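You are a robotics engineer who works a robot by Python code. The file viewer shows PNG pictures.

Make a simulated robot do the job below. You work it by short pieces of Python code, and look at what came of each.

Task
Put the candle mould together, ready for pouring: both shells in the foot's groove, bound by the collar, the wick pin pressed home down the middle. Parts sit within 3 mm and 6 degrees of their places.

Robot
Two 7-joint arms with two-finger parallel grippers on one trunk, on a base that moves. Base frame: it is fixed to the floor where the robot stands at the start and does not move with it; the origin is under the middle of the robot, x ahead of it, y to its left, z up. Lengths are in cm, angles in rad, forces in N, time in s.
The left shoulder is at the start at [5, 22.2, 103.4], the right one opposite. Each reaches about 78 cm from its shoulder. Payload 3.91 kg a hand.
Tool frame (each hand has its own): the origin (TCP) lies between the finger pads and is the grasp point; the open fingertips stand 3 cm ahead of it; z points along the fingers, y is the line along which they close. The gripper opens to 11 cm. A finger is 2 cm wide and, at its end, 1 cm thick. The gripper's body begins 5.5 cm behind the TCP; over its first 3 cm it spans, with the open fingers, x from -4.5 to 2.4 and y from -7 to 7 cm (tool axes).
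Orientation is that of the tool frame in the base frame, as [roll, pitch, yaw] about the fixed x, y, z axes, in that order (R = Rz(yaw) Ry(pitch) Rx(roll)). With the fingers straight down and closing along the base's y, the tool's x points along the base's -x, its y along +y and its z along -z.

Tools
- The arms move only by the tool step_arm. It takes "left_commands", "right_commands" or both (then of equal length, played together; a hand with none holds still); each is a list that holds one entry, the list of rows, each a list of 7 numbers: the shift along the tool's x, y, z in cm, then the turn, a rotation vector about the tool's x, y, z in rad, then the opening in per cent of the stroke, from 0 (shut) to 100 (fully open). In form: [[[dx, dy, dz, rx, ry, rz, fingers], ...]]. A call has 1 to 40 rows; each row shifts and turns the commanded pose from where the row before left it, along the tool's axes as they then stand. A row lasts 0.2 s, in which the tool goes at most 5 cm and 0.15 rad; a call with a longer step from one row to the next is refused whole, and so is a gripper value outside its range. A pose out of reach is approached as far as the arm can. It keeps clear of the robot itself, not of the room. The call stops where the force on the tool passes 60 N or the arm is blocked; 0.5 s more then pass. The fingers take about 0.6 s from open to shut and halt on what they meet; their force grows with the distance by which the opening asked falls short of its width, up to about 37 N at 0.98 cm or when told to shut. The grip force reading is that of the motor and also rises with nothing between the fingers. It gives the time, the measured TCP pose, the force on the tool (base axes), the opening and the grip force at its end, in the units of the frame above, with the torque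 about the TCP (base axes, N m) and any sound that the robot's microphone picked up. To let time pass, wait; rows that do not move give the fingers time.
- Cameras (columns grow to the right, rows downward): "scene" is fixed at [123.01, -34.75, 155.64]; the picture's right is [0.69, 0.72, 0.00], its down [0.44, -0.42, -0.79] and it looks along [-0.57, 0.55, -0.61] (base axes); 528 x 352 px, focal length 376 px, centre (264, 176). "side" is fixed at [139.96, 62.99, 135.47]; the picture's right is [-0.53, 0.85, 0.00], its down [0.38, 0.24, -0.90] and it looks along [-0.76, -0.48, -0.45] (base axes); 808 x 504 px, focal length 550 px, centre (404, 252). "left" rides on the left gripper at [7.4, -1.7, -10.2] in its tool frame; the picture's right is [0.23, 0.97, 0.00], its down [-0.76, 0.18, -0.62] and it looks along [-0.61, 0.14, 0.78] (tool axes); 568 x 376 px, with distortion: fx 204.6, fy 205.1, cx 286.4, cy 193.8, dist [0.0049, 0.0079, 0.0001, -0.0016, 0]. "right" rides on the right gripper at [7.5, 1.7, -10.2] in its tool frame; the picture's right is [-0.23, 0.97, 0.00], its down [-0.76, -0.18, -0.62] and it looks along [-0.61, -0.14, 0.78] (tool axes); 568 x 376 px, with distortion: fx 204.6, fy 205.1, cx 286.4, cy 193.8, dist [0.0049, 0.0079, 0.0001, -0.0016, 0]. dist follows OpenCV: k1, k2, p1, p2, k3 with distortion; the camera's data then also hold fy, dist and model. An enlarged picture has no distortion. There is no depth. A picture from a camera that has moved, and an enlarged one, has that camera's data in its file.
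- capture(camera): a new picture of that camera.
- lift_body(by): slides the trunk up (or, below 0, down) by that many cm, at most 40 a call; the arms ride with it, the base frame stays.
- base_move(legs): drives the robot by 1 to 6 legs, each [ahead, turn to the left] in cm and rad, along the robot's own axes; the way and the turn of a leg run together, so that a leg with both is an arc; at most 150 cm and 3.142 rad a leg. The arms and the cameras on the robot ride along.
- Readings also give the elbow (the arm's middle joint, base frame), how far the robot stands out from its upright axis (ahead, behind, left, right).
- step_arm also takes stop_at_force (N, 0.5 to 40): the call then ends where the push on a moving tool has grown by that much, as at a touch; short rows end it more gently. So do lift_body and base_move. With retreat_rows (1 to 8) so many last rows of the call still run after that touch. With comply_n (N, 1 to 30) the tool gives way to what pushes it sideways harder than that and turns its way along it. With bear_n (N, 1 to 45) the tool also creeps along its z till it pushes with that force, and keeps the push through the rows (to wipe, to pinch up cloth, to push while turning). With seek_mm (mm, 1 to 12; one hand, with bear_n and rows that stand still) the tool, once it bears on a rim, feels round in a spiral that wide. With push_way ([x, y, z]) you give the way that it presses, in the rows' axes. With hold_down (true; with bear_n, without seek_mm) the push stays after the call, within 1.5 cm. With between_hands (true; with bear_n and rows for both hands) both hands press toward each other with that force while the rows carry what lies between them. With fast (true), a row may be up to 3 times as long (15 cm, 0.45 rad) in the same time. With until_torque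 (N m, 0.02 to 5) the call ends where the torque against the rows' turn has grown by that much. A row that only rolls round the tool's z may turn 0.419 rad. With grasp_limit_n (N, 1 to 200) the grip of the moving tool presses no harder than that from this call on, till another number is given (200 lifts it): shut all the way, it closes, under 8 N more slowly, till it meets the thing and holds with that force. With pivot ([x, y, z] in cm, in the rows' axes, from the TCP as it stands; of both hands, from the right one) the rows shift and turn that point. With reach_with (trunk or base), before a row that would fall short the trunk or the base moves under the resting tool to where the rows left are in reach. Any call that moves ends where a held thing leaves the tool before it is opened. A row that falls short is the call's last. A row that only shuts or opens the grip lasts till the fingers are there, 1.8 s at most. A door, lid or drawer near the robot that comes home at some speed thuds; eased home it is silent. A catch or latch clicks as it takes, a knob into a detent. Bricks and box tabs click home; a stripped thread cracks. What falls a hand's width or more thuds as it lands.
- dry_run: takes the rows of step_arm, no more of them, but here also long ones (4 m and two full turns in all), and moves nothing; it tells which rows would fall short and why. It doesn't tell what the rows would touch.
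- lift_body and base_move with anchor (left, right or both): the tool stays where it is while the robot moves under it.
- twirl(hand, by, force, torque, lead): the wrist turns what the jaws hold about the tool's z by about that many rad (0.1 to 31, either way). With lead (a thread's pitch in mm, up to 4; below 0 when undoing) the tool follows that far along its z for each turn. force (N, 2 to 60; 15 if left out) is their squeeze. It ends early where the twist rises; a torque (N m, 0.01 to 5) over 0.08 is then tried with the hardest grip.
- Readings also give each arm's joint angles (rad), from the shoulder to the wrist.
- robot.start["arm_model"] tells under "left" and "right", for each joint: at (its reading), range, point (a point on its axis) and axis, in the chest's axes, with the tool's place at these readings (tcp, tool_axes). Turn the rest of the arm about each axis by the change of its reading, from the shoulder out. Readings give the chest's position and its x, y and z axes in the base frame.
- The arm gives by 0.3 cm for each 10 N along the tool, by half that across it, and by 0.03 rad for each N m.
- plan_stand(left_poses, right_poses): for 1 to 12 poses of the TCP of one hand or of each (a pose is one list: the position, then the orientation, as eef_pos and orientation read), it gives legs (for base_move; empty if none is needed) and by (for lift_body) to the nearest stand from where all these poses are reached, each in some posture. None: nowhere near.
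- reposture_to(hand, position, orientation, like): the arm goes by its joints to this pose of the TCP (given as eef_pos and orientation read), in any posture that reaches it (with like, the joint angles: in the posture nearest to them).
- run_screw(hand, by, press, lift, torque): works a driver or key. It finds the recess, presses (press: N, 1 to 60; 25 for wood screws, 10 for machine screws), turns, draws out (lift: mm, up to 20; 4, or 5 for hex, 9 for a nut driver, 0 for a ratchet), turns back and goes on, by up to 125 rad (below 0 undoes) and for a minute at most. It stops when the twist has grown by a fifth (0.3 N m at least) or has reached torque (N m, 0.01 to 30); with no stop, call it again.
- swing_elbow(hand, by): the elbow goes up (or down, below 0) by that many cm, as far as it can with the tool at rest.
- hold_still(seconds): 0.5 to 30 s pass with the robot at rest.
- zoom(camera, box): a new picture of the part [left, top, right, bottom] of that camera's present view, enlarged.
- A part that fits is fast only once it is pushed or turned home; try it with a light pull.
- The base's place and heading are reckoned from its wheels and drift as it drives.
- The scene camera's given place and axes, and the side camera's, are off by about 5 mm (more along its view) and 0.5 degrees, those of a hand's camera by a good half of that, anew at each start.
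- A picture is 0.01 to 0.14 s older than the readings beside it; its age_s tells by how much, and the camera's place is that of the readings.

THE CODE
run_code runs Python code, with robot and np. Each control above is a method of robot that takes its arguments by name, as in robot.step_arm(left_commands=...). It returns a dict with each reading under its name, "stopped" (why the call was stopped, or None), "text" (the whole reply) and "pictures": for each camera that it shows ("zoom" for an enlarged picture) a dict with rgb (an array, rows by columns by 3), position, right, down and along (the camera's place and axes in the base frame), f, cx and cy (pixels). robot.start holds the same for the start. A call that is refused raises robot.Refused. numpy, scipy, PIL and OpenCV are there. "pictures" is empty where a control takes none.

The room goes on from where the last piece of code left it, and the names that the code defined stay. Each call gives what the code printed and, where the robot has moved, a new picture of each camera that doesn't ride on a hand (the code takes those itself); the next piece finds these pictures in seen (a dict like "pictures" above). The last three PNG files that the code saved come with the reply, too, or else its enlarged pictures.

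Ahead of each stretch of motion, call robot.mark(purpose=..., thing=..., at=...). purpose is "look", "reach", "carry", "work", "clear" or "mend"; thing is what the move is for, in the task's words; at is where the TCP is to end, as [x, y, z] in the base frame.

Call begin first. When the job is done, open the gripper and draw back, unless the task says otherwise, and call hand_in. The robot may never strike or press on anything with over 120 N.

Request:
begin()

```text
The code runs in /workdir/runs/start0.
clock: 0.0
left_eef_pos: [31.81, 24.87, 123.13]
left_orientation: [3.14, 0.0, -3.142]
left_force: [0.7, -0.2, -0.7]
left_moment: [0.0, 0.0, -0.01]
left_opening: 10.98
left_finger_force: 0.1
left_joint angles: [-0.143, 2.545, 0.796, 1.41, -0.572, 2.011, -2.564]
left_elbow: [10.03, 38.05, 128.45]
right_eef_pos: [39.4, -8.5, 113.44]
right_orientation: [3.142, -0.001, 3.141]
right_force: [-0.5, -0.1, 0.2]
right_moment: [-0.02, 0.01, -0.03]
right_opening: 11.03
right_finger_force: 0.0
right_joint angles: [2.154, 0.389, -1.396, 1.417, -1.051, 2.011, -1.946]
right_elbow: [28.24, -31.6, 119.38]
trunk travel left (down, up): [-27.6, 20.6]
robot x, y, heading: [-0.09, 0.15, 0.003]
stands out: [43.9, 29.3, 45.2, 38.4]
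chest position: [-0.08, -0.06, 103.42]
chest axes: [[1.0, 0.0, 0.0], [0.0, 1.0, 0.0], [0.0, 0.0, 1.0]]
at 0 s; pictures: scene, side
```

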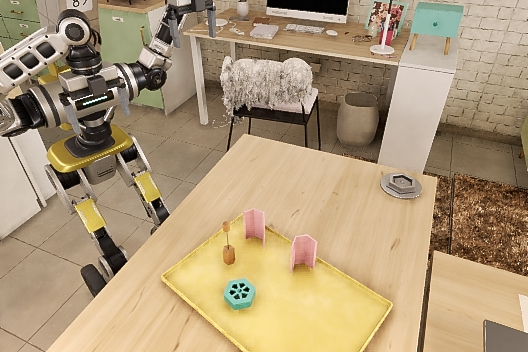

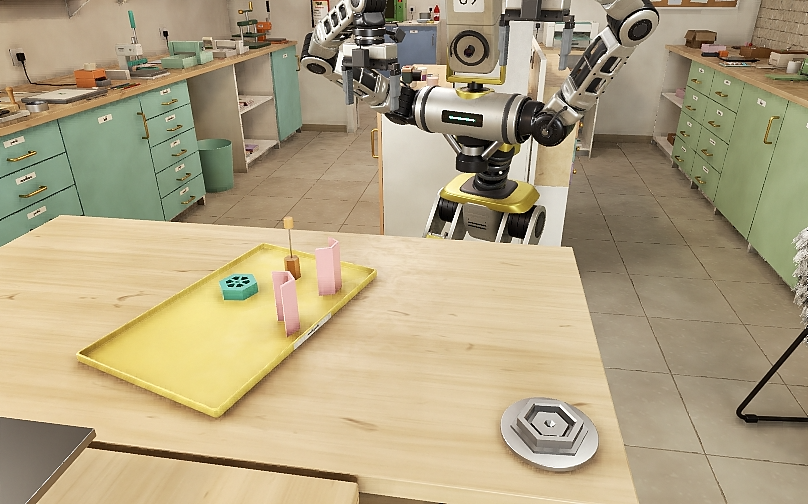

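```python
from PIL import Image
import cv2
print(robot.start.keys())
print(robot.start["arm_model"])
def save(p,name): Image.fromarray(np.asarray(p['rgb']).astype(np.uint8)).save(name)
Z={}
def zoom(cam,box,name):
    r=robot.zoom(camera=cam,box=box)
    p=r['pictures']['zoom']; Z[name]=p; save(p,name+'.png')
    print(name,p['rgb'].shape,{k:v for k,v in p.items() if k!='rgb'})
    return p
zoom('side',[490,385,610,485],'foot_side')
zoom('side',[205,205,355,345],'tray_side')
zoom('scene',[205,195,330,320],'tray_scene')
for c,p in robot.start['pictures'].items(): print(c,{k:v for k,v in p.items() if k!='rgb'})
```

```text
dict_keys(['stopped', 'text', 'clock', 'left_eef_pos', 'left_orientation', 'left_force', 'left_moment', 'left_opening', 'left_finger_force', 'left_joint angles', 'left_elbow', 'right_eef_pos', 'right_orientation', 'right_force', 'right_moment', 'right_opening', 'right_finger_force', 'right_joint angles', 'right_elbow', 'trunk travel left (down, up)', 'robot x, y, heading', 'stands out', 'chest position', 'chest axes', 'pictures', 'arm_model'])
{'left': {'at': [-0.14259, 2.54539, 0.79674, 1.41023, -0.57194, 2.00992, -2.56337], 'range': [[-1.15192, 2.96706], [-0.40143, 2.56563], [-2.56563, 2.56563], [0.03491, 2.51327], [-2.86234, 2.86234], [-2.00713, 2.00713], [-3.00197, 3.00197]], 'point': [[5.0, 15.78, 0.0], [5.0, 22.22, 0.0], [6.05, 27.24, 7.31], [10.0, 37.75, 24.97], [16.98, 34.49, 30.41], [31.82, 24.81, 38.74], [31.82, 24.81, 33.24]], 'axis': [[0.0, -1.0, 0.0], [0.9899, 0.0, -0.1421], [-0.1175, -0.5615, -0.8191], [0.652, 0.5785, -0.4901], [-0.7582, 0.4943, -0.4253], [0.5462, 0.8376, -0.0003], [0.0, 0.0003, 1.0]], 'slides': [False, False, False, False, False, False, False], 'tcp': [31.82, 24.81, 19.74], 'tool_axes': [[-1.0, -0.0004, 0.0], [-0.0004, 1.0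, -0.0003], [0.0, -0.0003, -1.0]]}, 'right': {'at': [2.15443, 0.38973, -1.39626, 1.41721, -1.05104, 2.00992, -1.94691], 'range': [[-1.15192, 2.96706], [-0.40143, 2.56563], [-2.56563, 2.56563], [0.03491, 2.51327], [-2.86234, 2.86234], [-2.00713, 2.00713], [-3.00197, 3.00197]], 'point': [[5.0, -15.78, 0.0], [5.0, -22.22, 0.0], [11.89, -25.62, 4.55], [28.4, -31.71, 15.87], [32.92, -24.98, 20.69], [39.42, -8.48, 29.01], [39.43, -8.49, 23.51]], 'axis': [[0.0, -1.0, 0.0], [0.5511, 0.0, -0.8344], [0.7719, -0.3799, 0.5098], [-0.5978, -0.1606, 0.7854], [0.332, 0.8421, 0.4249], [-0.9302, 0.367, -0.0006], [0.0005, -0.0005, -1.0]], 'slides': [False, False, False, False, False, False, False], 'tcp': [39.43, -8.49, 10.01], 'tool_axes': [[-1.0, -0.0002, -0.0005], [-0.0002, 1.0, -0.0005], [0.0005, -0.0005, -1.0]]}}
foot_side (504, 808, 3) {'position': array([139.96,  62.99, 135.47]), 'right': array([-0.534 ,  0.8455,  0.    ]), 'down': array([ 0.3769,  0.238 , -0.8952]), 'along': array([-0.7568, -0.478 , -0.4457]), 'f': 2772.6, 'cx': -331.8, 'cy': -670.3, 'age_s': 0.131}
tray_side (504, 808, 3) {'position': array([139.96,  62.99, 135.47]), 'right': array([-0.534 ,  0.8455,  0.    ]), 'down': array([ 0.3769,  0.238 , -0.8952]), 'along': array([-0.7568, -0.478 , -0.4457]), 'f': 1980.4, 'cx': 850.4, 'cy': 169.2, 'age_s': 0.131}
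tray_scene (352, 528, 3) {'position': array([123.01, -34.75, 155.64]), 'right': array([0.6911, 0.7228, 0.    ]), 'down': array([ 0.4394, -0.4202, -0.794 ]), 'along': array([-0.5739,  0.5487, -0.608 ]), 'f': 1060.3, 'cx': 254.1, 'cy': -53.5, 'age_s': 0.105}
scene {'position': array([123.01, -34.75, 155.64]), 'right': array([0.6911, 0.7228, 0.    ]), 'down': array([ 0.4394, -0.4202, -0.794 ]), 'along': array([-0.5739,  0.5487, -0.608 ]), 'f': 376.5, 'cx': 264.0, 'cy': 176.0, 'age_s': 0.105}
right {'position': array([ 32.  ,  -6.74, 123.47]), 'right': array([ 2.268e-01,  9.740e-01, -6.000e-04]), 'down': array([ 0.7617, -0.1769,  0.6233]), 'along': array([ 0.6069, -0.1418, -0.782 ]), 'f': 204.6, 'cx': 286.4, 'cy': 193.8, 'fy': 205.1, 'dist': array([ 0.0049,  0.0079,  0.0001, -0.0016,  0.    ]), 'model': 'radial', 'age_s': 0.124}
left {'position': array([ 24.39,  23.11, 133.46]), 'right': array([-2.274e-01,  9.738e-01,  9.000e-04]), 'down': array([0.7623, 0.1774, 0.6225]), 'along': array([ 0.606 ,  0.1423, -0.7826]), 'f': 204.6, 'cx': 286.4, 'cy': 193.8, 'fy': 205.1, 'dist': array([ 0.0049,  0.0079,  0.0001, -0.0016,  0.    ]), 'model': 'radial', 'age_s': 0.122}
side {'position': array([139.96,  62.99, 135.47]), 'right': array([-0.534 ,  0.8455,  0.    ]), 'down': array([ 0.3769,  0.238 , -0.8952]), 'along': array([-0.7568, -0.478 , -0.4457]), 'f': 550.1, 'cx': 404.0, 'cy': 252.0, 'age_s': 0.131}
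at 0 s; pictures: foot_side.png, tray_side.png, tray_scene.png
```

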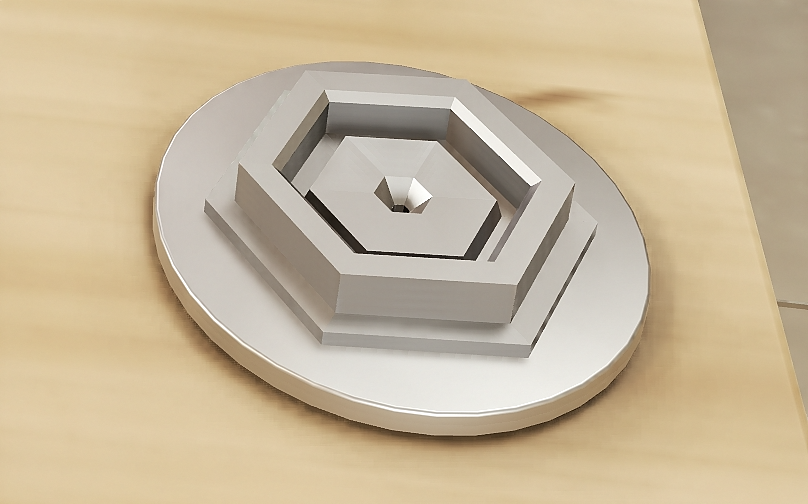

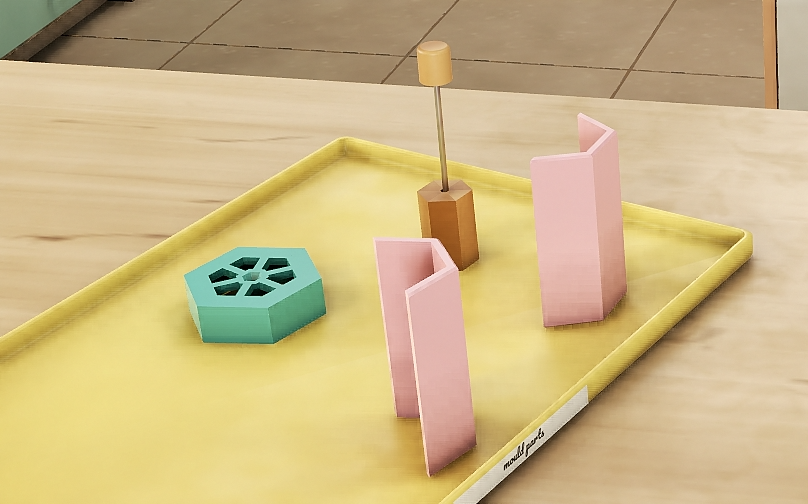

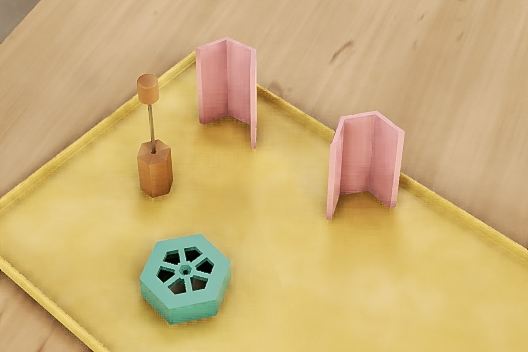

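```python
zoom('scene',[357,155,445,214],'foot_scene')
zoom('scene',[212,199,300,258],'shA_scene')
zoom('scene',[260,225,348,284],'shB_scene')
for n in ['foot_scene','shA_scene','shB_scene']:
    im=Image.open(n+'.png'); im.resize((im.width*2,im.height*2),Image.BICUBIC).save(n+'_2.png')
```

```text
foot_scene (352, 528, 3) {'position': array([123.01, -34.75, 155.64]), 'right': array([0.6911, 0.7228, 0.    ]), 'down': array([ 0.4394, -0.4202, -0.794 ]), 'along': array([-0.5739,  0.5487, -0.608 ]), 'f': 2246.4, 'cx': -553.4, 'cy': 125.3, 'age_s': 0.105}
shA_scene (352, 528, 3) {'position': array([123.01, -34.75, 155.64]), 'right': array([0.6911, 0.7228, 0.    ]), 'down': array([ 0.4394, -0.4202, -0.794 ]), 'along': array([-0.5739,  0.5487, -0.608 ]), 'f': 2246.4, 'cx': 311.7, 'cy': -137.2, 'age_s': 0.105}
shB_scene (352, 528, 3) {'position': array([123.01, -34.75, 155.64]), 'right': array([0.6911, 0.7228, 0.    ]), 'down': array([ 0.4394, -0.4202, -0.794 ]), 'along': array([-0.5739,  0.5487, -0.608 ]), 'f': 2246.4, 'cx': 25.4, 'cy': -292.3, 'age_s': 0.105}
at 0 s; pictures: foot_scene_2.png, shA_scene_2.png, shB_scene_2.png
```

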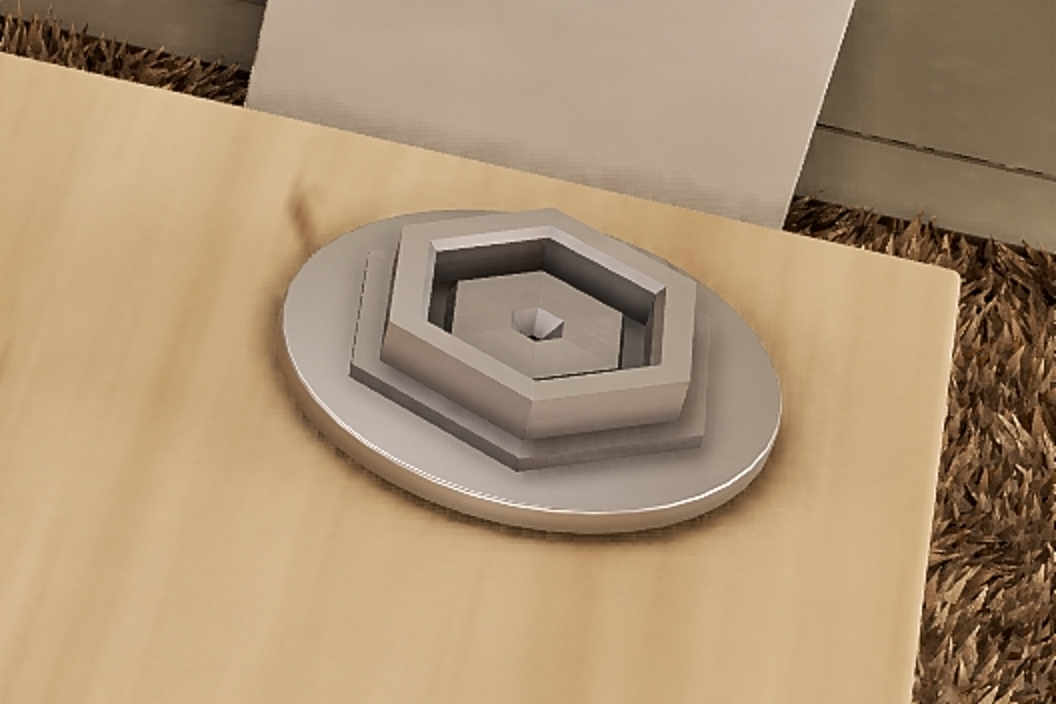

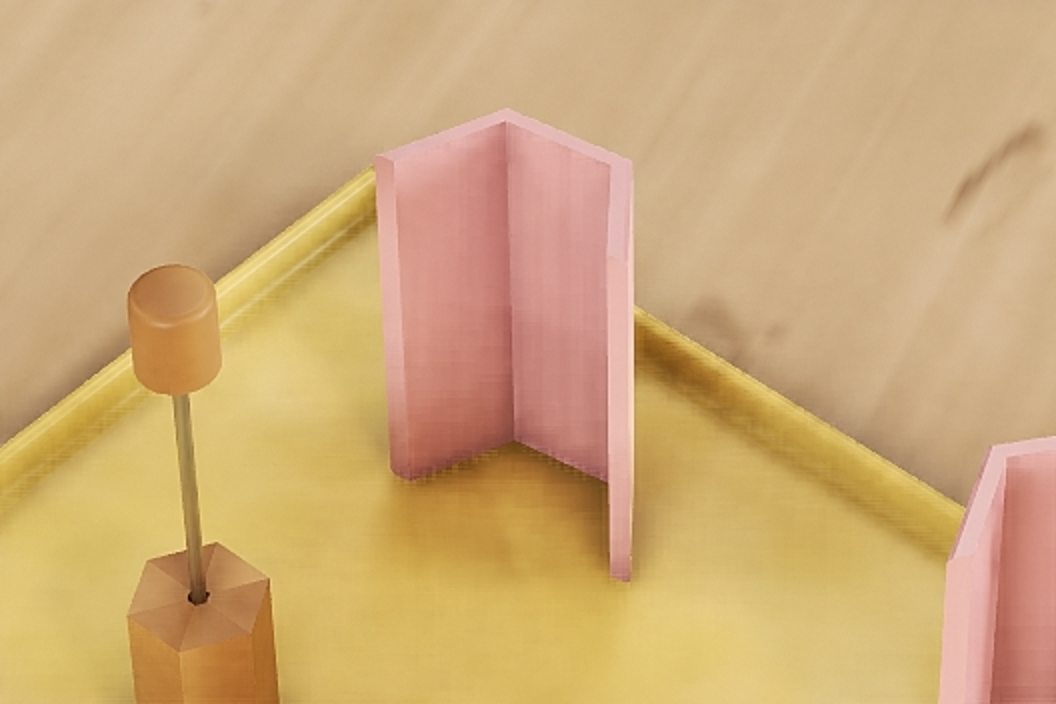

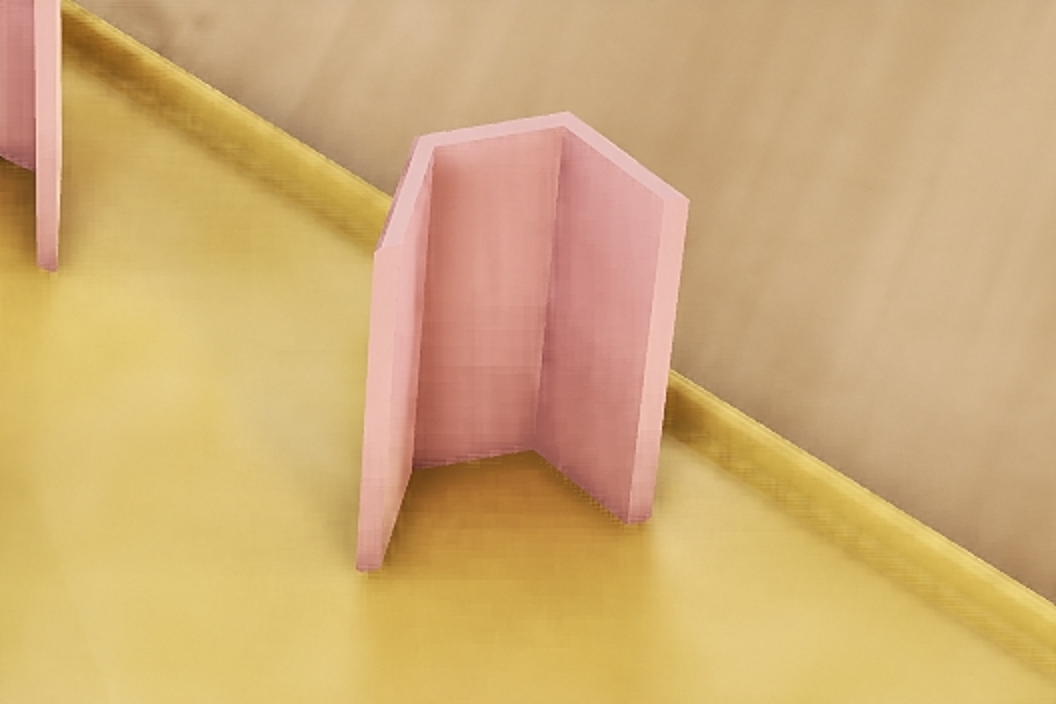

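```python
zoom('side',[262,226,397,310],'shA_side')
zoom('side',[220,262,355,346],'shB_side')
a=np.hstack([robot.start['pictures'][c]['rgb'] for c in ['left','right']])
Image.fromarray(a.astype(np.uint8)).save('hands.png')
```

```text
shA_side (504, 808, 3) {'position': array([139.96,  62.99, 135.47]), 'right': array([-0.534 ,  0.8455,  0.    ]), 'down': array([ 0.3769,  0.238 , -0.8952]), 'along': array([-0.7568, -0.478 , -0.4457]), 'f': 3292.5, 'cx': 849.9, 'cy': 156.2, 'age_s': 0.131}
shB_side (504, 808, 3) {'position': array([139.96,  62.99, 135.47]), 'right': array([-0.534 ,  0.8455,  0.    ]), 'down': array([ 0.3769,  0.238 , -0.8952]), 'along': array([-0.7568, -0.478 , -0.4457]), 'f': 3292.5, 'cx': 1101.3, 'cy': -59.2, 'age_s': 0.131}
at 0 s; pictures: shA_side.png, shB_side.png, hands.png
```

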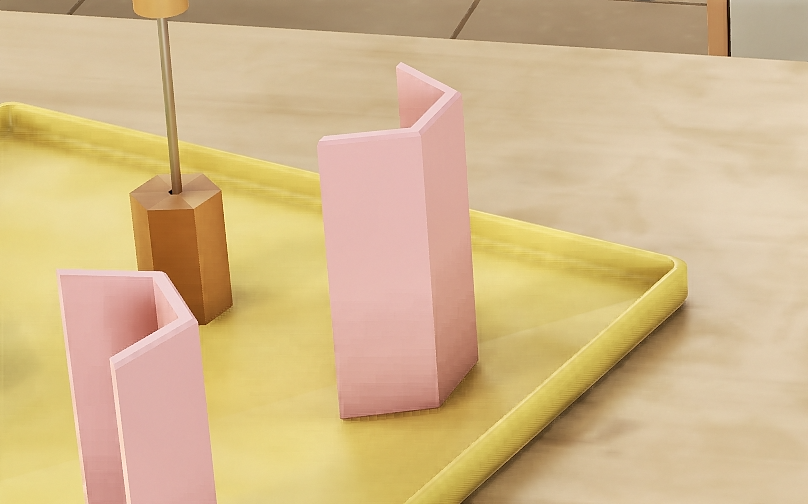

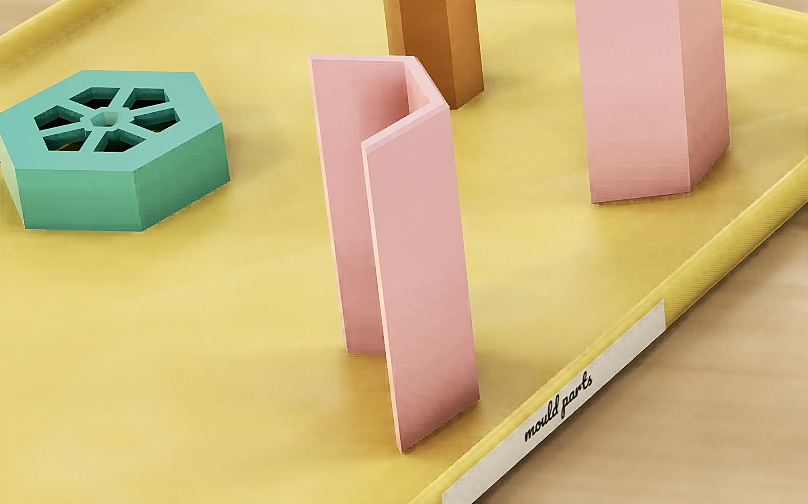

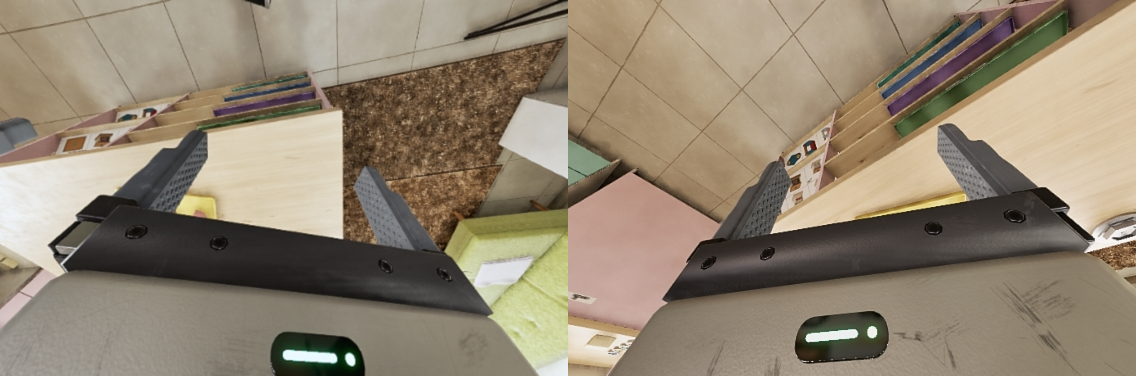

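```python
from scipy.spatial.transform import Rotation as Rot
from scipy.optimize import least_squares
np.set_printoptions(precision=3,suppress=True,linewidth=160)
def ray(p,u,v):
    if 'dist' in p:
        K=np.array([[p['f'],0,p['cx']],[0,p['fy'],p['cy']],[0,0,1]])
        x,y=cv2.undistortPoints(np.array([[[u,v]]],float),K,np.array(p['dist']))[0,0]
    else:
        x=(u-p['cx'])/p['f']; y=(v-p['cy'])/p.get('fy',p['f'])
    d=np.array(p['along'])+x*np.array(p['right'])+y*np.array(p['down'])
    return np.array(p['position'],float),d/np.linalg.norm(d)
def tri(*obs):
    A=np.zeros((3,3));b=np.zeros(3);rs=[]
    for p,u,v in obs:
        o,d=ray(p,u,v);M=np.eye(3)-np.outer(d,d);A+=M;b+=M@o;rs.append((o,M))
    X=np.linalg.solve(A,b)
    return X,[round(float(np.linalg.norm(M@(X-o))),2) for o,M in rs]
def onz(p,u,v,z):
    o,d=ray(p,u,v); return o+d*(z-o[2])/d[2]
def proj(p,X):
    X=np.atleast_2d(X)-np.array(p['position'])
    z=X@p['along'];x=X@p['right']/z;y=X@p['down']/z
    if 'dist' in p:
        k1,k2,p1,p2,k3=p['dist'];r2=x*x+y*y;s=1+k1*r2+k2*r2*r2+k3*r2**3
        x,y=x*s+2*p1*x*y+p2*(r2+2*x*x),y*s+p1*(r2+2*y*y)+2*p2*x*y
    return np.stack([p['cx']+p['f']*x,p['cy']+p.get('fy',p['f'])*y],-1)
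fs,fc=Z['foot_side'],Z['foot_scene']
print('foot hole',tri((fs,402,194),(fc,538/2,324/2)))
# side outer top verts
so=[(306,71),(467,79),(575,182),(518,284),(339,275),(238,163)]
co=[(403,226),(555,208),(696,281),(690,382),(532,401),(388,322)]
X,_=tri((fs,406,176),(fc,544/2,302/2)); print(X,_)
for u,v in so: print(onz(fs,u,v,X[2]))
for u,v in co: print(onz(fc,u/2,v/2,X[2]))
A_s,A_c=Z['shA_side'],Z['shA_scene']
print('A')
for s,c in [((401,63),(377,156)),((461,93),(507,108)),((421,134),(632,160)),((319,141),(630,258)),((341,418),(630,581))]:
    print(tri((A_s,*s),(A_c,c[0]/2,c[1]/2)))
print('B')
B_s,B_c=Z['shB_side'],Z['shB_scene']
for s,c in [((309,55),(376,252)),((416,56),(417,137)),((449,106),(569,112)),((366,150),(689,201)),((402,453),(650,521)),((346,352),(357,570))]:
    print(tri((B_s,*s),(B_c,c[0]/2,c[1]/2)))
ts,tc=Z['tray_side'],Z['tray_scene']
print('collar',tri((ts,252,275),(tc,185,269)))
print('pin top',tri((ts,433,46),(tc,147,80)))
print('pin hole',tri((ts,445,190),(tc,153,152)))
S=robot.start['pictures']
print('table corner',tri((S['side'],573,247),(S['scene'],244,134)))
zoom('side',[172,246,307,330],'col_side')
zoom('scene',[196,264,284,323],'col_scene')
zoom('side',[225,207,360,291],'pin_side')
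zoom('scene',[184,214,272,273],'pin_scene')
for n in ['col_scene','pin_scene']:
    im=Image.open(n+'.png'); im.resize((im.width*2,im.height*2),Image.BICUBIC).save(n+'_2.png')
Image.fromarray(np.vstack([Z['col_side']['rgb'],Z['pin_side']['rgb']])).save('cp.png')
```

```text
foot hole (array([89.608, 51.476, 89.037]), [0.24, 0.24])
[89.606 51.515 89.64 ] [0.27, 0.27]
[87.854 48.281 89.64 ]
[86.055 51.654 89.64 ]
[88.11  54.833 89.64 ]
[91.885 54.665 89.64 ]
[93.729 51.254 89.64 ]
[91.661 48.069 89.64 ]
[85.392 52.05  89.64 ]
[87.569 55.383 89.64 ]
[91.417 55.193 89.64 ]
[93.247 51.561 89.64 ]
[91.07  48.276 89.64 ]
[87.174 48.466 89.64 ]
A
(array([73.618,  6.003, 95.754]), [0.39, 0.39])
(array([74.338,  8.759, 95.768]), [0.37, 0.37])
(array([77.087,  9.517, 95.782]), [0.34, 0.34])
(array([79.075,  7.562, 95.871]), [0.34, 0.34])
(array([79.098,  7.544, 86.993]), [0.29, 0.29])
B
(array([88.182,  6.59 , 95.633]), [0.24, 0.24])
(array([86.885,  9.06 , 95.737]), [0.25, 0.25])
(array([88.369, 11.526, 95.725]), [0.25, 0.25])
(array([91.237, 11.435, 95.785]), [0.18, 0.18])
(array([91.239, 11.465, 86.95 ]), [0.16, 0.16])
(array([88.181,  6.684, 86.691]), [0.29, 0.29])
collar (array([85.078, -5.437, 88.721]), [0.27, 0.27])
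pin top (array([76.03 , -0.907, 98.542]), [0.38, 0.38])
pin hole (array([76.145, -1.005, 90.723]), [0.33, 0.33])
table corner (array([36.419, 38.455, 86.921]), [0.44, 0.44])
col_side (504, 808, 3) {'position': array([139.96,  62.99, 135.47]), 'right': array([-0.534,  0.846,  0.   ]), 'down': array([ 0.377,  0.238, -0.895]), 'along': array([-0.757, -0.478, -0.446]), 'f': 3292.5, 'cx': 1388.6, 'cy': 36.5, 'age_s': 0.131}
col_scene (352, 528, 3) {'position': array([123.01, -34.75, 155.64]), 'right': array([0.691, 0.723, 0.   ]), 'down': array([ 0.439, -0.42 , -0.794]), 'along': array([-0.574,  0.549, -0.608]), 'f': 2246.4, 'cx': 407.2, 'cy': -525.0, 'age_s': 0.105}
pin_side (504, 808, 3) {'position': array([139.96,  62.99, 135.47]), 'right': array([-0.534,  0.846,  0.   ]), 'down': array([ 0.377,  0.238, -0.895]), 'along': array([-0.757, -0.478, -0.446]), 'f': 3292.5, 'cx': 1071.3, 'cy': 270.0, 'age_s': 0.131}
pin_scene (352, 528, 3) {'position': array([123.01, -34.75, 155.64]), 'right': array([0.691, 0.723, 0.   ]), 'down': array([ 0.439, -0.42 , -0.794]), 'along': array([-0.574,  0.549, -0.608]), 'f': 2246.4, 'cx': 478.8, 'cy': -226.7, 'age_s': 0.105}
at 0 s; pictures: col_scene_2.png, pin_scene_2.png, cp.png
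```

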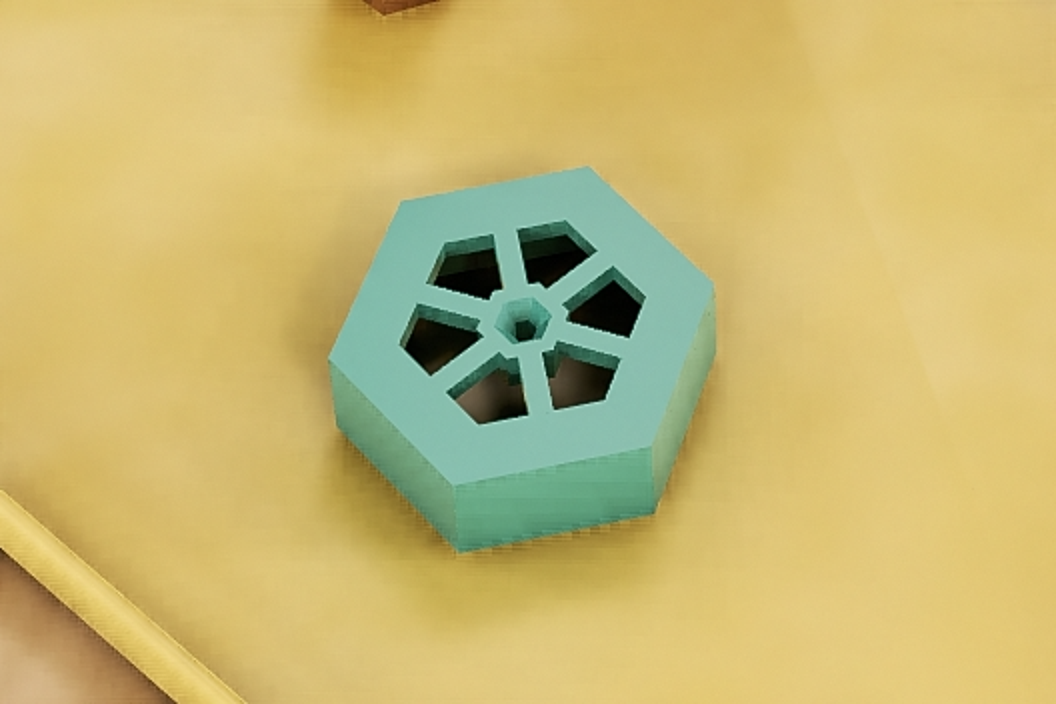

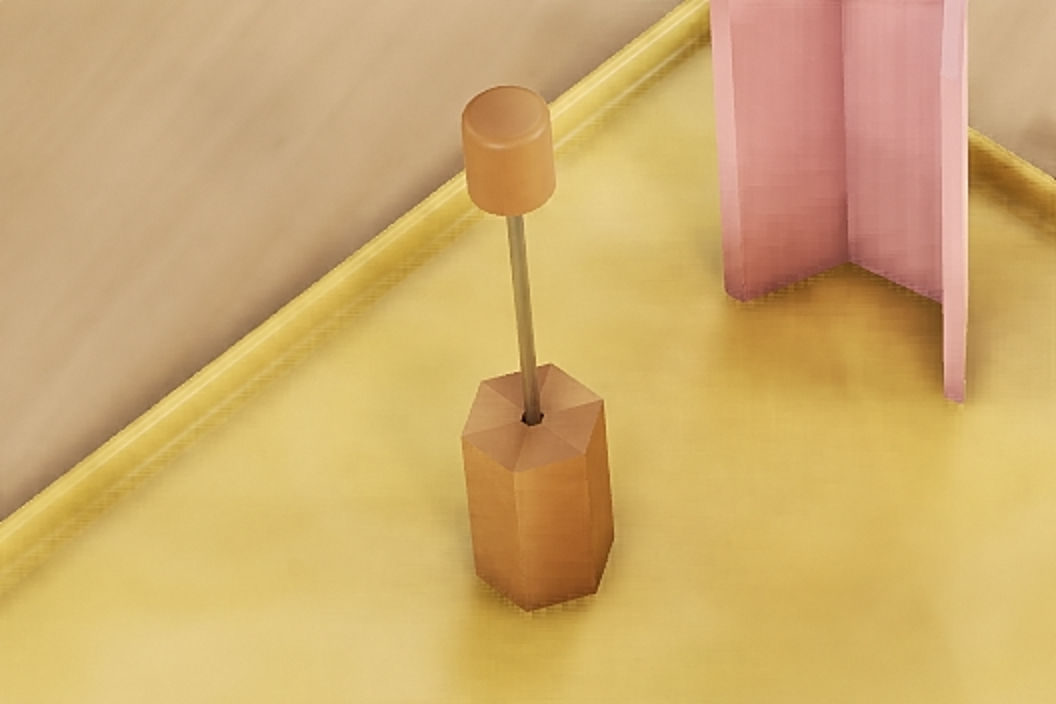

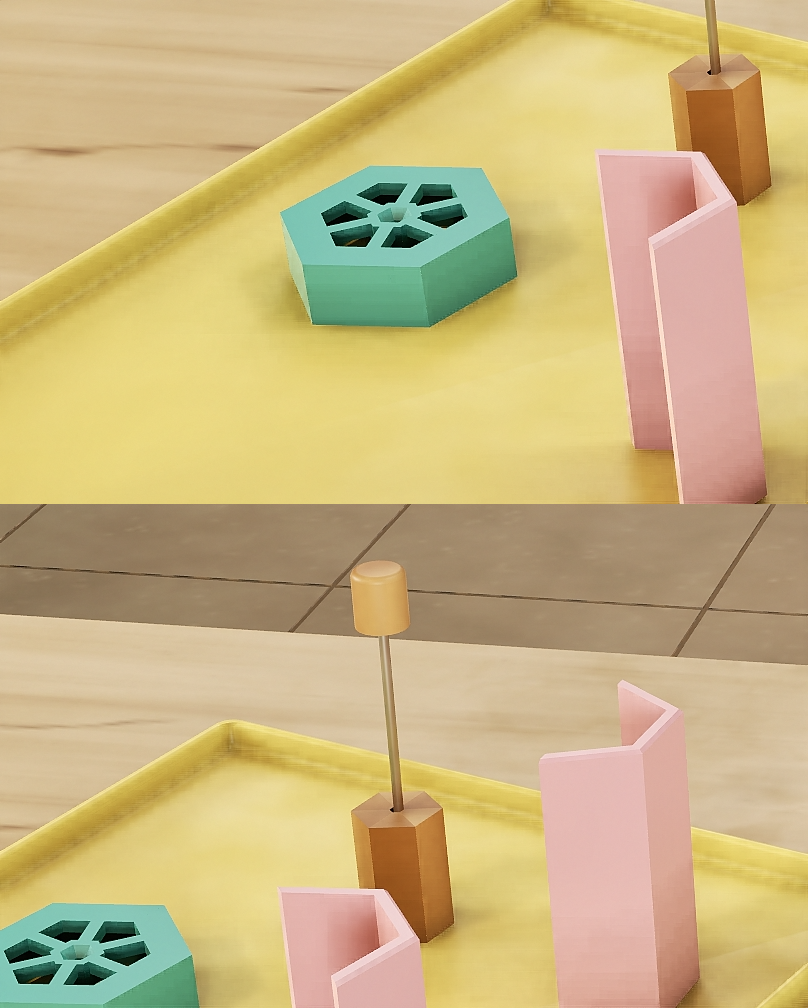

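```python
zt=86.6
for n,(u,v) in dict(c1=(573,247),c2=(60,215),e=(632,503),b=(358,482),b2=(90,440)).items(): print('side',n,onz(S['side'],u,v,zt))
for n,(u,v) in dict(c1=(244,134),c3=(437,177),e=(48,351),b=(420,351)).items(): print('scene',n,onz(S['scene'],u,v,zt))
for n,(u,v) in dict(t1=(161,276),t2=(245,212),t3=(392,303)).items(): print('tray',n,onz(S['scene'],u,v,88))
for n,(u,v) in dict(chair1=(228,150),chair2=(320,150),bin=(357,146),desk=(203,124),wheel=(97,295)).items(): print('floor',n,onz(S['scene'],u,v,0))
for n,(u,v) in dict(chair1=(740,415),chair2=(807,425)).items(): print('floor side',n,onz(S['side'],u,v,0))
for c in ['left','right']:
    im=Image.fromarray(S[c]['rgb']); im.resize((im.width*2,im.height*2),Image.BICUBIC).save(c+'_2.png')
print('hand corner',onz(S['left'],341,109,zt))
im=Image.fromarray(S['scene']['rgb']); im.resize((im.width*2,im.height*2),Image.BICUBIC).save('scene_2.png')
```

```text
side c1 [36.73  38.373 86.6  ]
side c2 [ 83.137 -66.666  86.6  ]
side e [93.837 61.905 86.6  ]
side b [106.909  36.219  86.6  ]
side b2 [118.947   5.821  86.6  ]
scene c1 [35.335 39.308 86.6  ]
scene c3 [94.134 64.798 86.6  ]
scene e [ 68.873 -39.081  86.6  ]
scene b [117.123  11.383  86.6  ]
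tray t1 [ 69.629 -14.979  88.   ]
tray t2 [66.957 11.935 88.   ]
tray t3 [108.28   15.657  88.   ]
floor chair1 [-65.593 108.352   0.   ]
floor chair2 [-18.079 158.046   0.   ]
floor bin [ -2.192 182.602   0.   ]
floor desk [-110.154  118.17     0.   ]
floor wheel [-11.358 -17.485   0.   ]
floor side chair1 [-45.115  83.75    0.   ]
floor side chair2 [-51.813 103.275   0.   ]
hand corner [34.771 37.943 86.6  ]
at 0 s; pictures: left_2.png, right_2.png, scene_2.png
```

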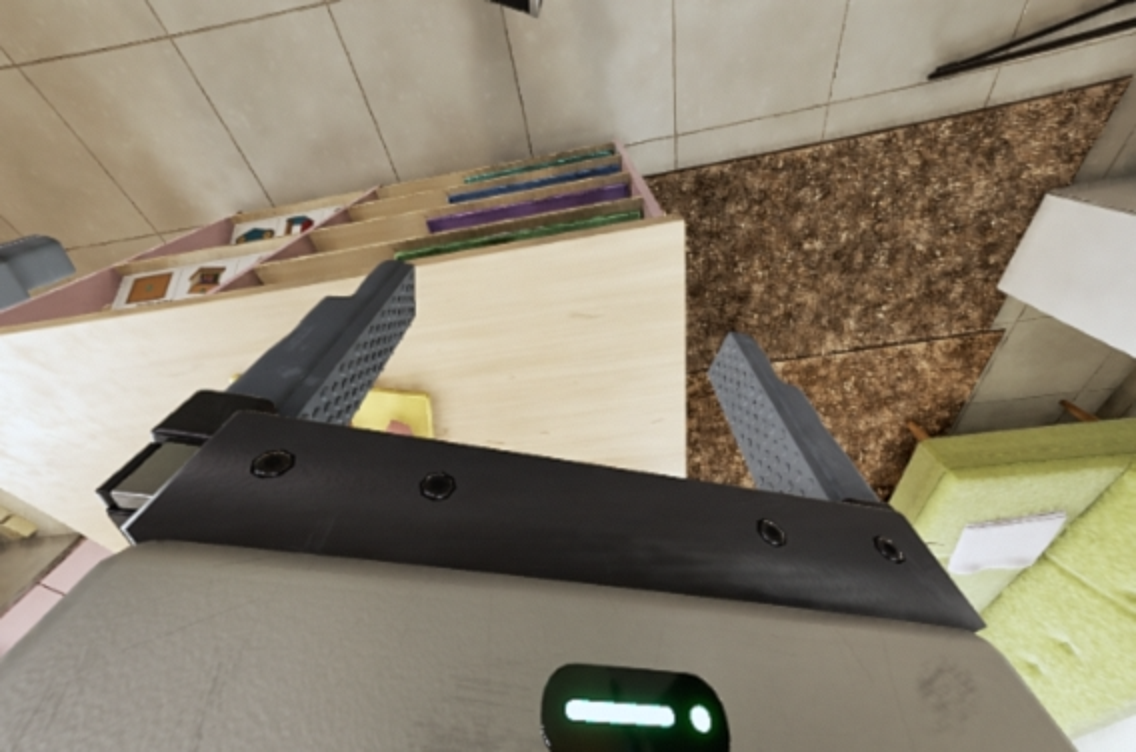

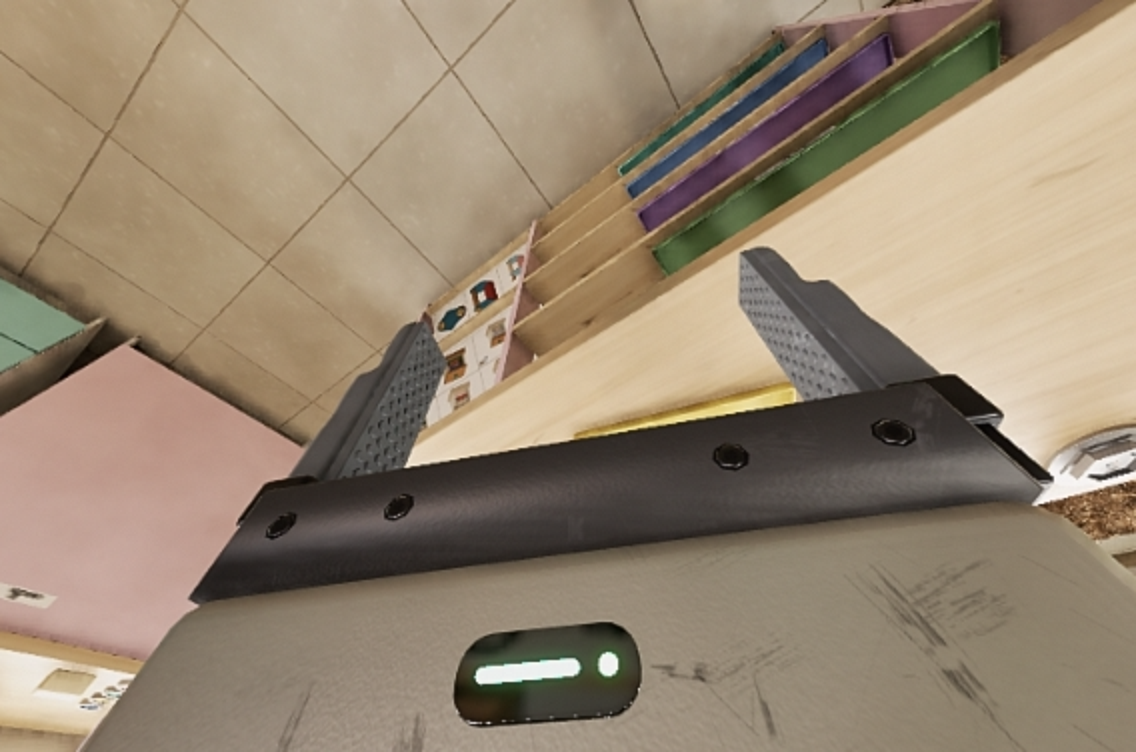

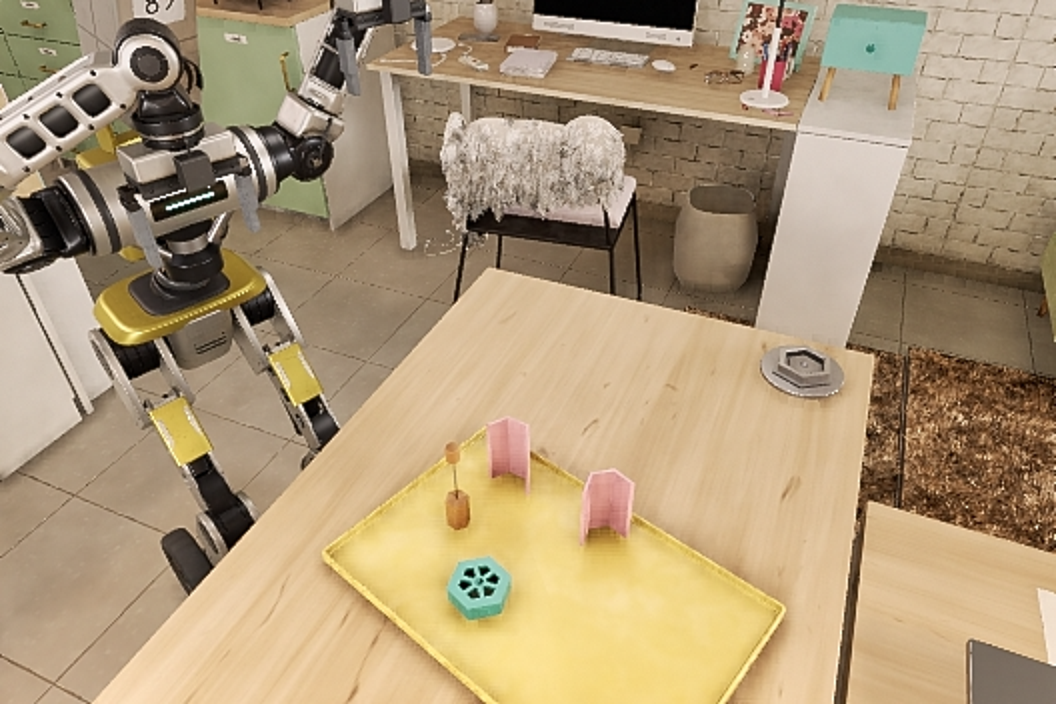

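```python
def Rdown(az,tilt=0.0):
    # az: heading of the hand's "front" (= -tool x); tilt: fingers lean forward along az
    R0=np.array([[-1,0,0],[0,1,0],[0,0,-1.]])
    return Rot.from_euler('z',az).as_matrix()@Rot.from_euler('y',-tilt).as_matrix()@R0
def pose(p,R): return [float(x) for x in p]+[float(x) for x in Rot.from_matrix(R).as_euler('xyz')]
P=[pose([89.6,51.5,99],Rdown(0.4)),pose([75.7,9.1,97],Rdown(0.27)),pose([87.6,10.3,97],Rdown(1.03)),pose([85,-5.4,90],Rdown(0)),pose([76,-1,99],Rdown(0))]
for k in ['left_poses','right_poses']:
    for PP in [P,P[:1],P[1:],P[:3]]:
        try:
            r=robot.plan_stand(**{k:PP}); print(k,len(PP),r['text'])
        except Exception as e: print(e)
zoom('scene',[0,110,264,310],'legs_scene')
zoom('side',[400,140,580,252],'legs_side')
zoom('right',[195,110,285,220],'cards')
im=Image.open('legs_scene.png'); im.resize((im.width*2,im.height*2),Image.BICUBIC).save('legs_scene_2.png')
```

```text
left_poses 5 legs: None
by: None
left_poses 1 legs: [[0.0, 1.107], [83.85, 0.0], [0.0, -2.154]]
by: 0.0
left_poses 4 legs: [[0.0, -0.644], [37.5, 0.0], [0.0, 0.12]]
by: 0.0
left_poses 3 legs: None
by: None
right_poses 5 legs: None
by: None
right_poses 1 legs: [[0.0, 1.03], [87.46, 0.0], [0.0, -1.03]]
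by: 0.0
right_poses 4 legs: [[0.0, -0.321], [23.72, 0.0], [0.0, 1.368]]
by: 10.0
right_poses 3 legs: [[0.0, 1.03], [87.46, 0.0], [0.0, -0.768]]
by: 10.0
legs_scene (352, 528, 3) {'position': array([123.01, -34.75, 155.64]), 'right': array([0.691, 0.723, 0.   ]), 'down': array([ 0.439, -0.42 , -0.794]), 'along': array([-0.574,  0.549, -0.608]), 'f': 662.7, 'cx': 464.6, 'cy': 116.2, 'age_s': 0.105}
legs_side (504, 808, 3) {'position': array([139.96,  62.99, 135.47]), 'right': array([-0.534,  0.846,  0.   ]), 'down': array([ 0.377,  0.238, -0.895]), 'along': array([-0.757, -0.478, -0.446]), 'f': 2469.4, 'cx': 18.0, 'cy': 503.4, 'age_s': 0.131}
cards (377, 568, 3) {'position': array([ 32.  ,  -6.74, 123.47]), 'right': array([ 0.227,  0.974, -0.001]), 'down': array([ 0.762, -0.177,  0.623]), 'along': array([ 0.607, -0.142, -0.782]), 'f': 702.1, 'cx': 442.4, 'cy': 286.6, 'age_s': 0.124}
at 0 s; pictures: scene, side, legs_side.png, cards.png, legs_scene_2.png
```

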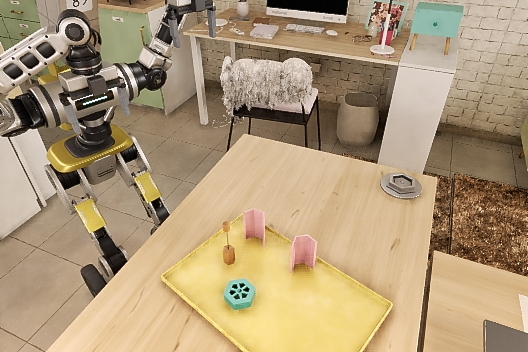

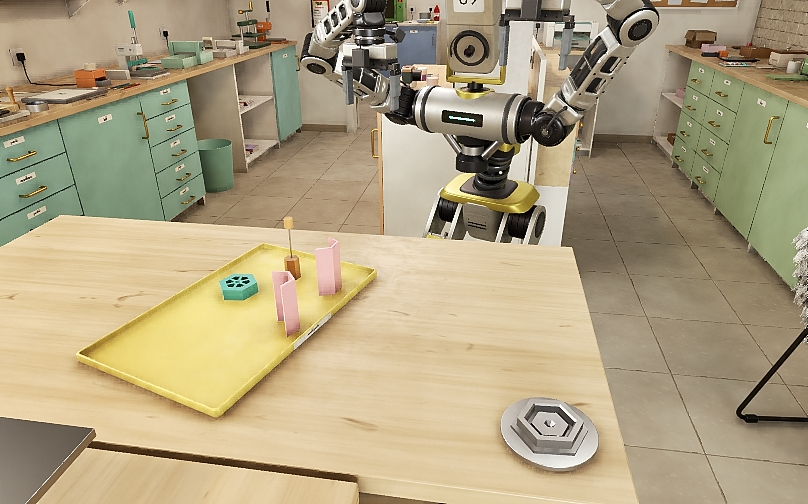

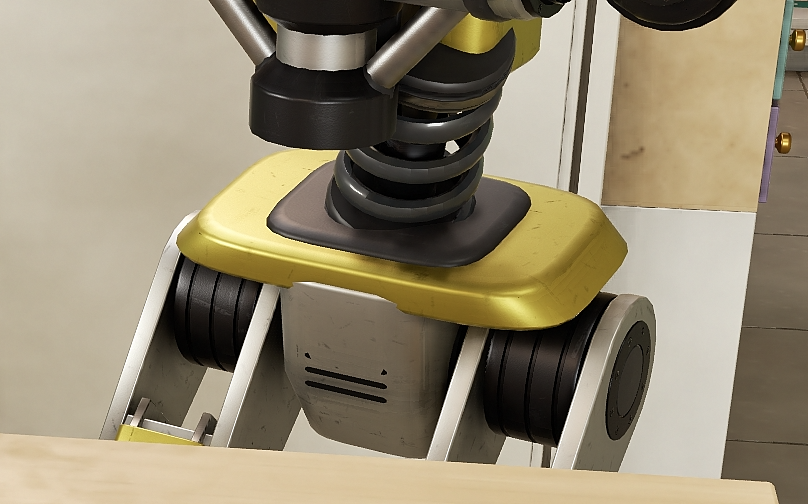

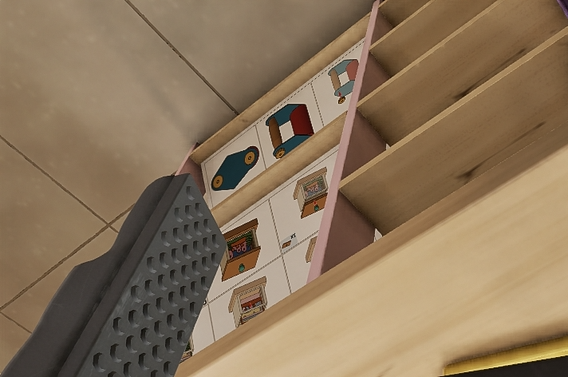

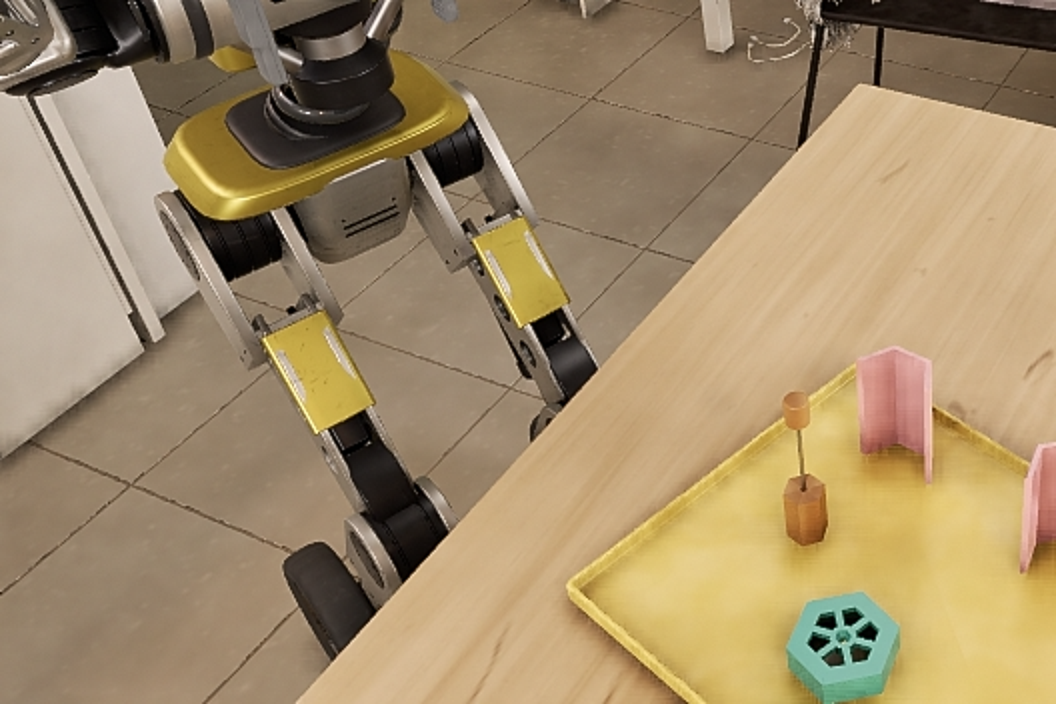

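```python
from scipy.ndimage import map_coordinates, gaussian_filter
def corr(p,c):
    # c: 6 numbers, shift (cm) and rotvec
    q=dict(p); R=Rot.from_rotvec(c[3:]).as_matrix()
    q['position']=np.array(p['position'])+c[:3]
    for k in ['right','down','along']: q[k]=R@np.array(p[k])
    return q
def hv(cx,cy,a,R,z,k): 
    t=a+k*np.pi/3; return np.array([cx+R*np.cos(t),cy+R*np.sin(t),z])
M0=dict(fx=89.6,fy=51.5,fa=-0.06,R1=3.85,z1=89.8,R2=3.1,R3=2.9,z2=89.6,R4=2.2,z3=89.0,R5=4.6,z4=88,z5=87.6,
 ax=76.3,ay=6.8,aa=0.28,bx=89.7,by=9.0,ba=1.0,Rs=2.87,zs=95.75,z0=86.85,
 cx=85.08,cy=-5.44,ca=0.5,Rc=3.75,zc=88.8,px=76.1,py=-1,zp=98.5,zh=90.7,tx=36.4,ty=38.5,zt=86.6)
obs=[]
def F(R,z): return lambda m,k: hv(m['fx'],m['fy'],m['fa'],m[R],m[z],k)
def G(o,R,z): return lambda m,k: hv(m[o+'x'],m[o+'y'],m[o+'a'],m[R],m[z],k)
def add(name,fn,pts,s=1):
    for u,v in pts:
        uv=np.array([u,v])/s
        k=int(np.argmin([np.linalg.norm(proj(Z[name],fn(M0,k))[0]-uv) for k in range(6)]))
        obs.append((name,fn,k,uv))
add('foot_side',F('R1','z1'),[(306,71),(467,79),(575,182),(518,284),(339,275),(238,163)])
add('foot_side',F('R2','z1'),[(325,90),(454,97),(542,181),(494,262),(354,253),(273,165)])
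add('foot_side',F('R3','z2'),[(329,101),(450,109),(531,187),(281,172)])
add('foot_side',F('R4','z3'),[(345,136),(437,141),(497,201),(463,256),(366,250),(309,189)])
add('foot_side',F('R5','z4'),[(205,200),(323,333),(531,345),(597,224)])
add('foot_side',F('R5','z5'),[(324,345),(529,358),(206,212)])
add('foot_scene',F('R1','z1'),[(403,226),(555,208),(696,281),(690,382),(532,401),(388,322)],2)
add('foot_scene',F('R2','z1'),[(429,239),(553,225),(666,286),(661,365),(535,380)],2)
add('foot_scene',F('R4','z3'),[(457,282),(541,271),(622,314),(619,369)],2)
add('foot_scene',F('R5','z4'),[(351,362),(519,458),(702,434)],2)
add('foot_scene',F('R5','z5'),[(350,376),(518,472),(700,447)],2)
add('shA_side',G('a','Rs','zs'),[(461,95),(421,136),(319,143)])
add('shA_side',G('a','Rs','z0'),[(341,418),(440,406),(479,361)])
add('shA_scene',G('a','Rs','zs'),[(376,158),(633,162),(630,260)],2)
add('shA_scene',G('a','Rs','z0'),[(391,472),(630,581)],2)
add('shB_side',G('b','Rs','zs'),[(309,56),(449,108),(366,154)])
add('shB_side',G('b','Rs','z0'),[(402,453),(479,400)])
add('shB_scene',G('b','Rs','zs'),[(375,254),(690,203)],2)
add('shB_scene',G('b','Rs','z0'),[(651,521),(357,571)],2)
add('col_side',G('c','Rc','zc'),[(370,166),(483,168),(510,218),(421,267),(304,265),(280,213)])
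add('col_side',G('c','Rc','z0'),[(312,324),(428,327),(517,277)])
add('col_scene',G('c','Rc','zc'),[(401,202),(589,166),(714,283),(652,446),(455,485),(328,358)],2)
add('col_scene',G('c','Rc','z0'),[(337,428),(459,553),(655,513),(717,353)],2)
add('pin_side',lambda m,k:np.array([m['px'],m['py'],m['zh']]),[(397,305)])
add('pin_scene',lambda m,k:np.array([m['px'],m['py'],m['zh']]),[(533,418)],2)
Z['full_side']=S['side'];Z['full_scene']=S['scene']
add('full_side',lambda m,k:np.array([m['tx'],m['ty'],m['zt']]),[(573,247)])
add('full_scene',lambda m,k:np.array([m['tx'],m['ty'],m['zt']]),[(244,134)])
keys=list(M0)
def res(x):
    m=dict(zip(keys,x[12:])); C={'side':x[:6],'scene':x[6:12]}
    cams={n:corr(Z[n],C[n.split('_')[1]]) for n in set(o[0] for o in obs)}
    r=[(proj(cams[n],fn(m,k))[0]-uv)/1.0 for n,fn,k,uv in obs]
    pr=np.concatenate([x[:3]/0.45,x[3:6]/0.006,x[6:9]/0.45,x[9:12]/0.006,[(m['z0']-m['zt']-0.3)/0.15]])
    return np.concatenate(r+[pr])
sol=least_squares(res,np.concatenate([np.zeros(12),[M0[k] for k in keys]]),loss='soft_l1',x_scale='jac')
M=dict(zip(keys,sol.x[12:]));CC={'side':sol.x[:6],'scene':sol.x[6:12]}
print({k:round(float(v),3) for k,v in M.items()});print(CC)
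r=res(sol.x);print(np.sqrt(np.mean(r[:-13]**2)),np.abs(r).max(), r[-13:])
```

```text
{'fx': 88.857, 'fy': 50.782, 'fa': -0.048, 'R1': 3.922, 'z1': 88.787, 'R2': 3.138, 'R3': 2.922, 'z2': 88.581, 'R4': 2.196, 'z3': 88.094, 'R5': 4.593, 'z4': 87.571, 'z5': 87.194, 'ax': 76.276, 'ay': 5.703, 'aa': 0.262, 'bx': 89.644, 'by': 7.895, 'ba': 1.016, 'Rs': 2.839, 'zs': 95.73, 'z0': 86.934, 'cx': 85.24, 'cy': -6.456, 'ca': 1.003, 'Rc': 3.34, 'zc': 88.936, 'px': 76.3, 'py': -2.015, 'zp': -332.193, 'zh': 90.914, 'tx': 36.024, 'ty': 37.626, 'zt': 86.565}
{'side': array([ 0.357,  0.016,  0.571, -0.006, -0.002,  0.001]), 'scene': array([-0.357, -0.016, -0.571, -0.006, -0.003,  0.005])}
15.957793464293289 90.12367963747764 [ 0.794  0.036  1.269 -1.063 -0.399  0.143 -0.794 -0.036 -1.269 -1.034 -0.482  0.88   0.462]
at 0 s; pictures: none, as the robot has not moved
```

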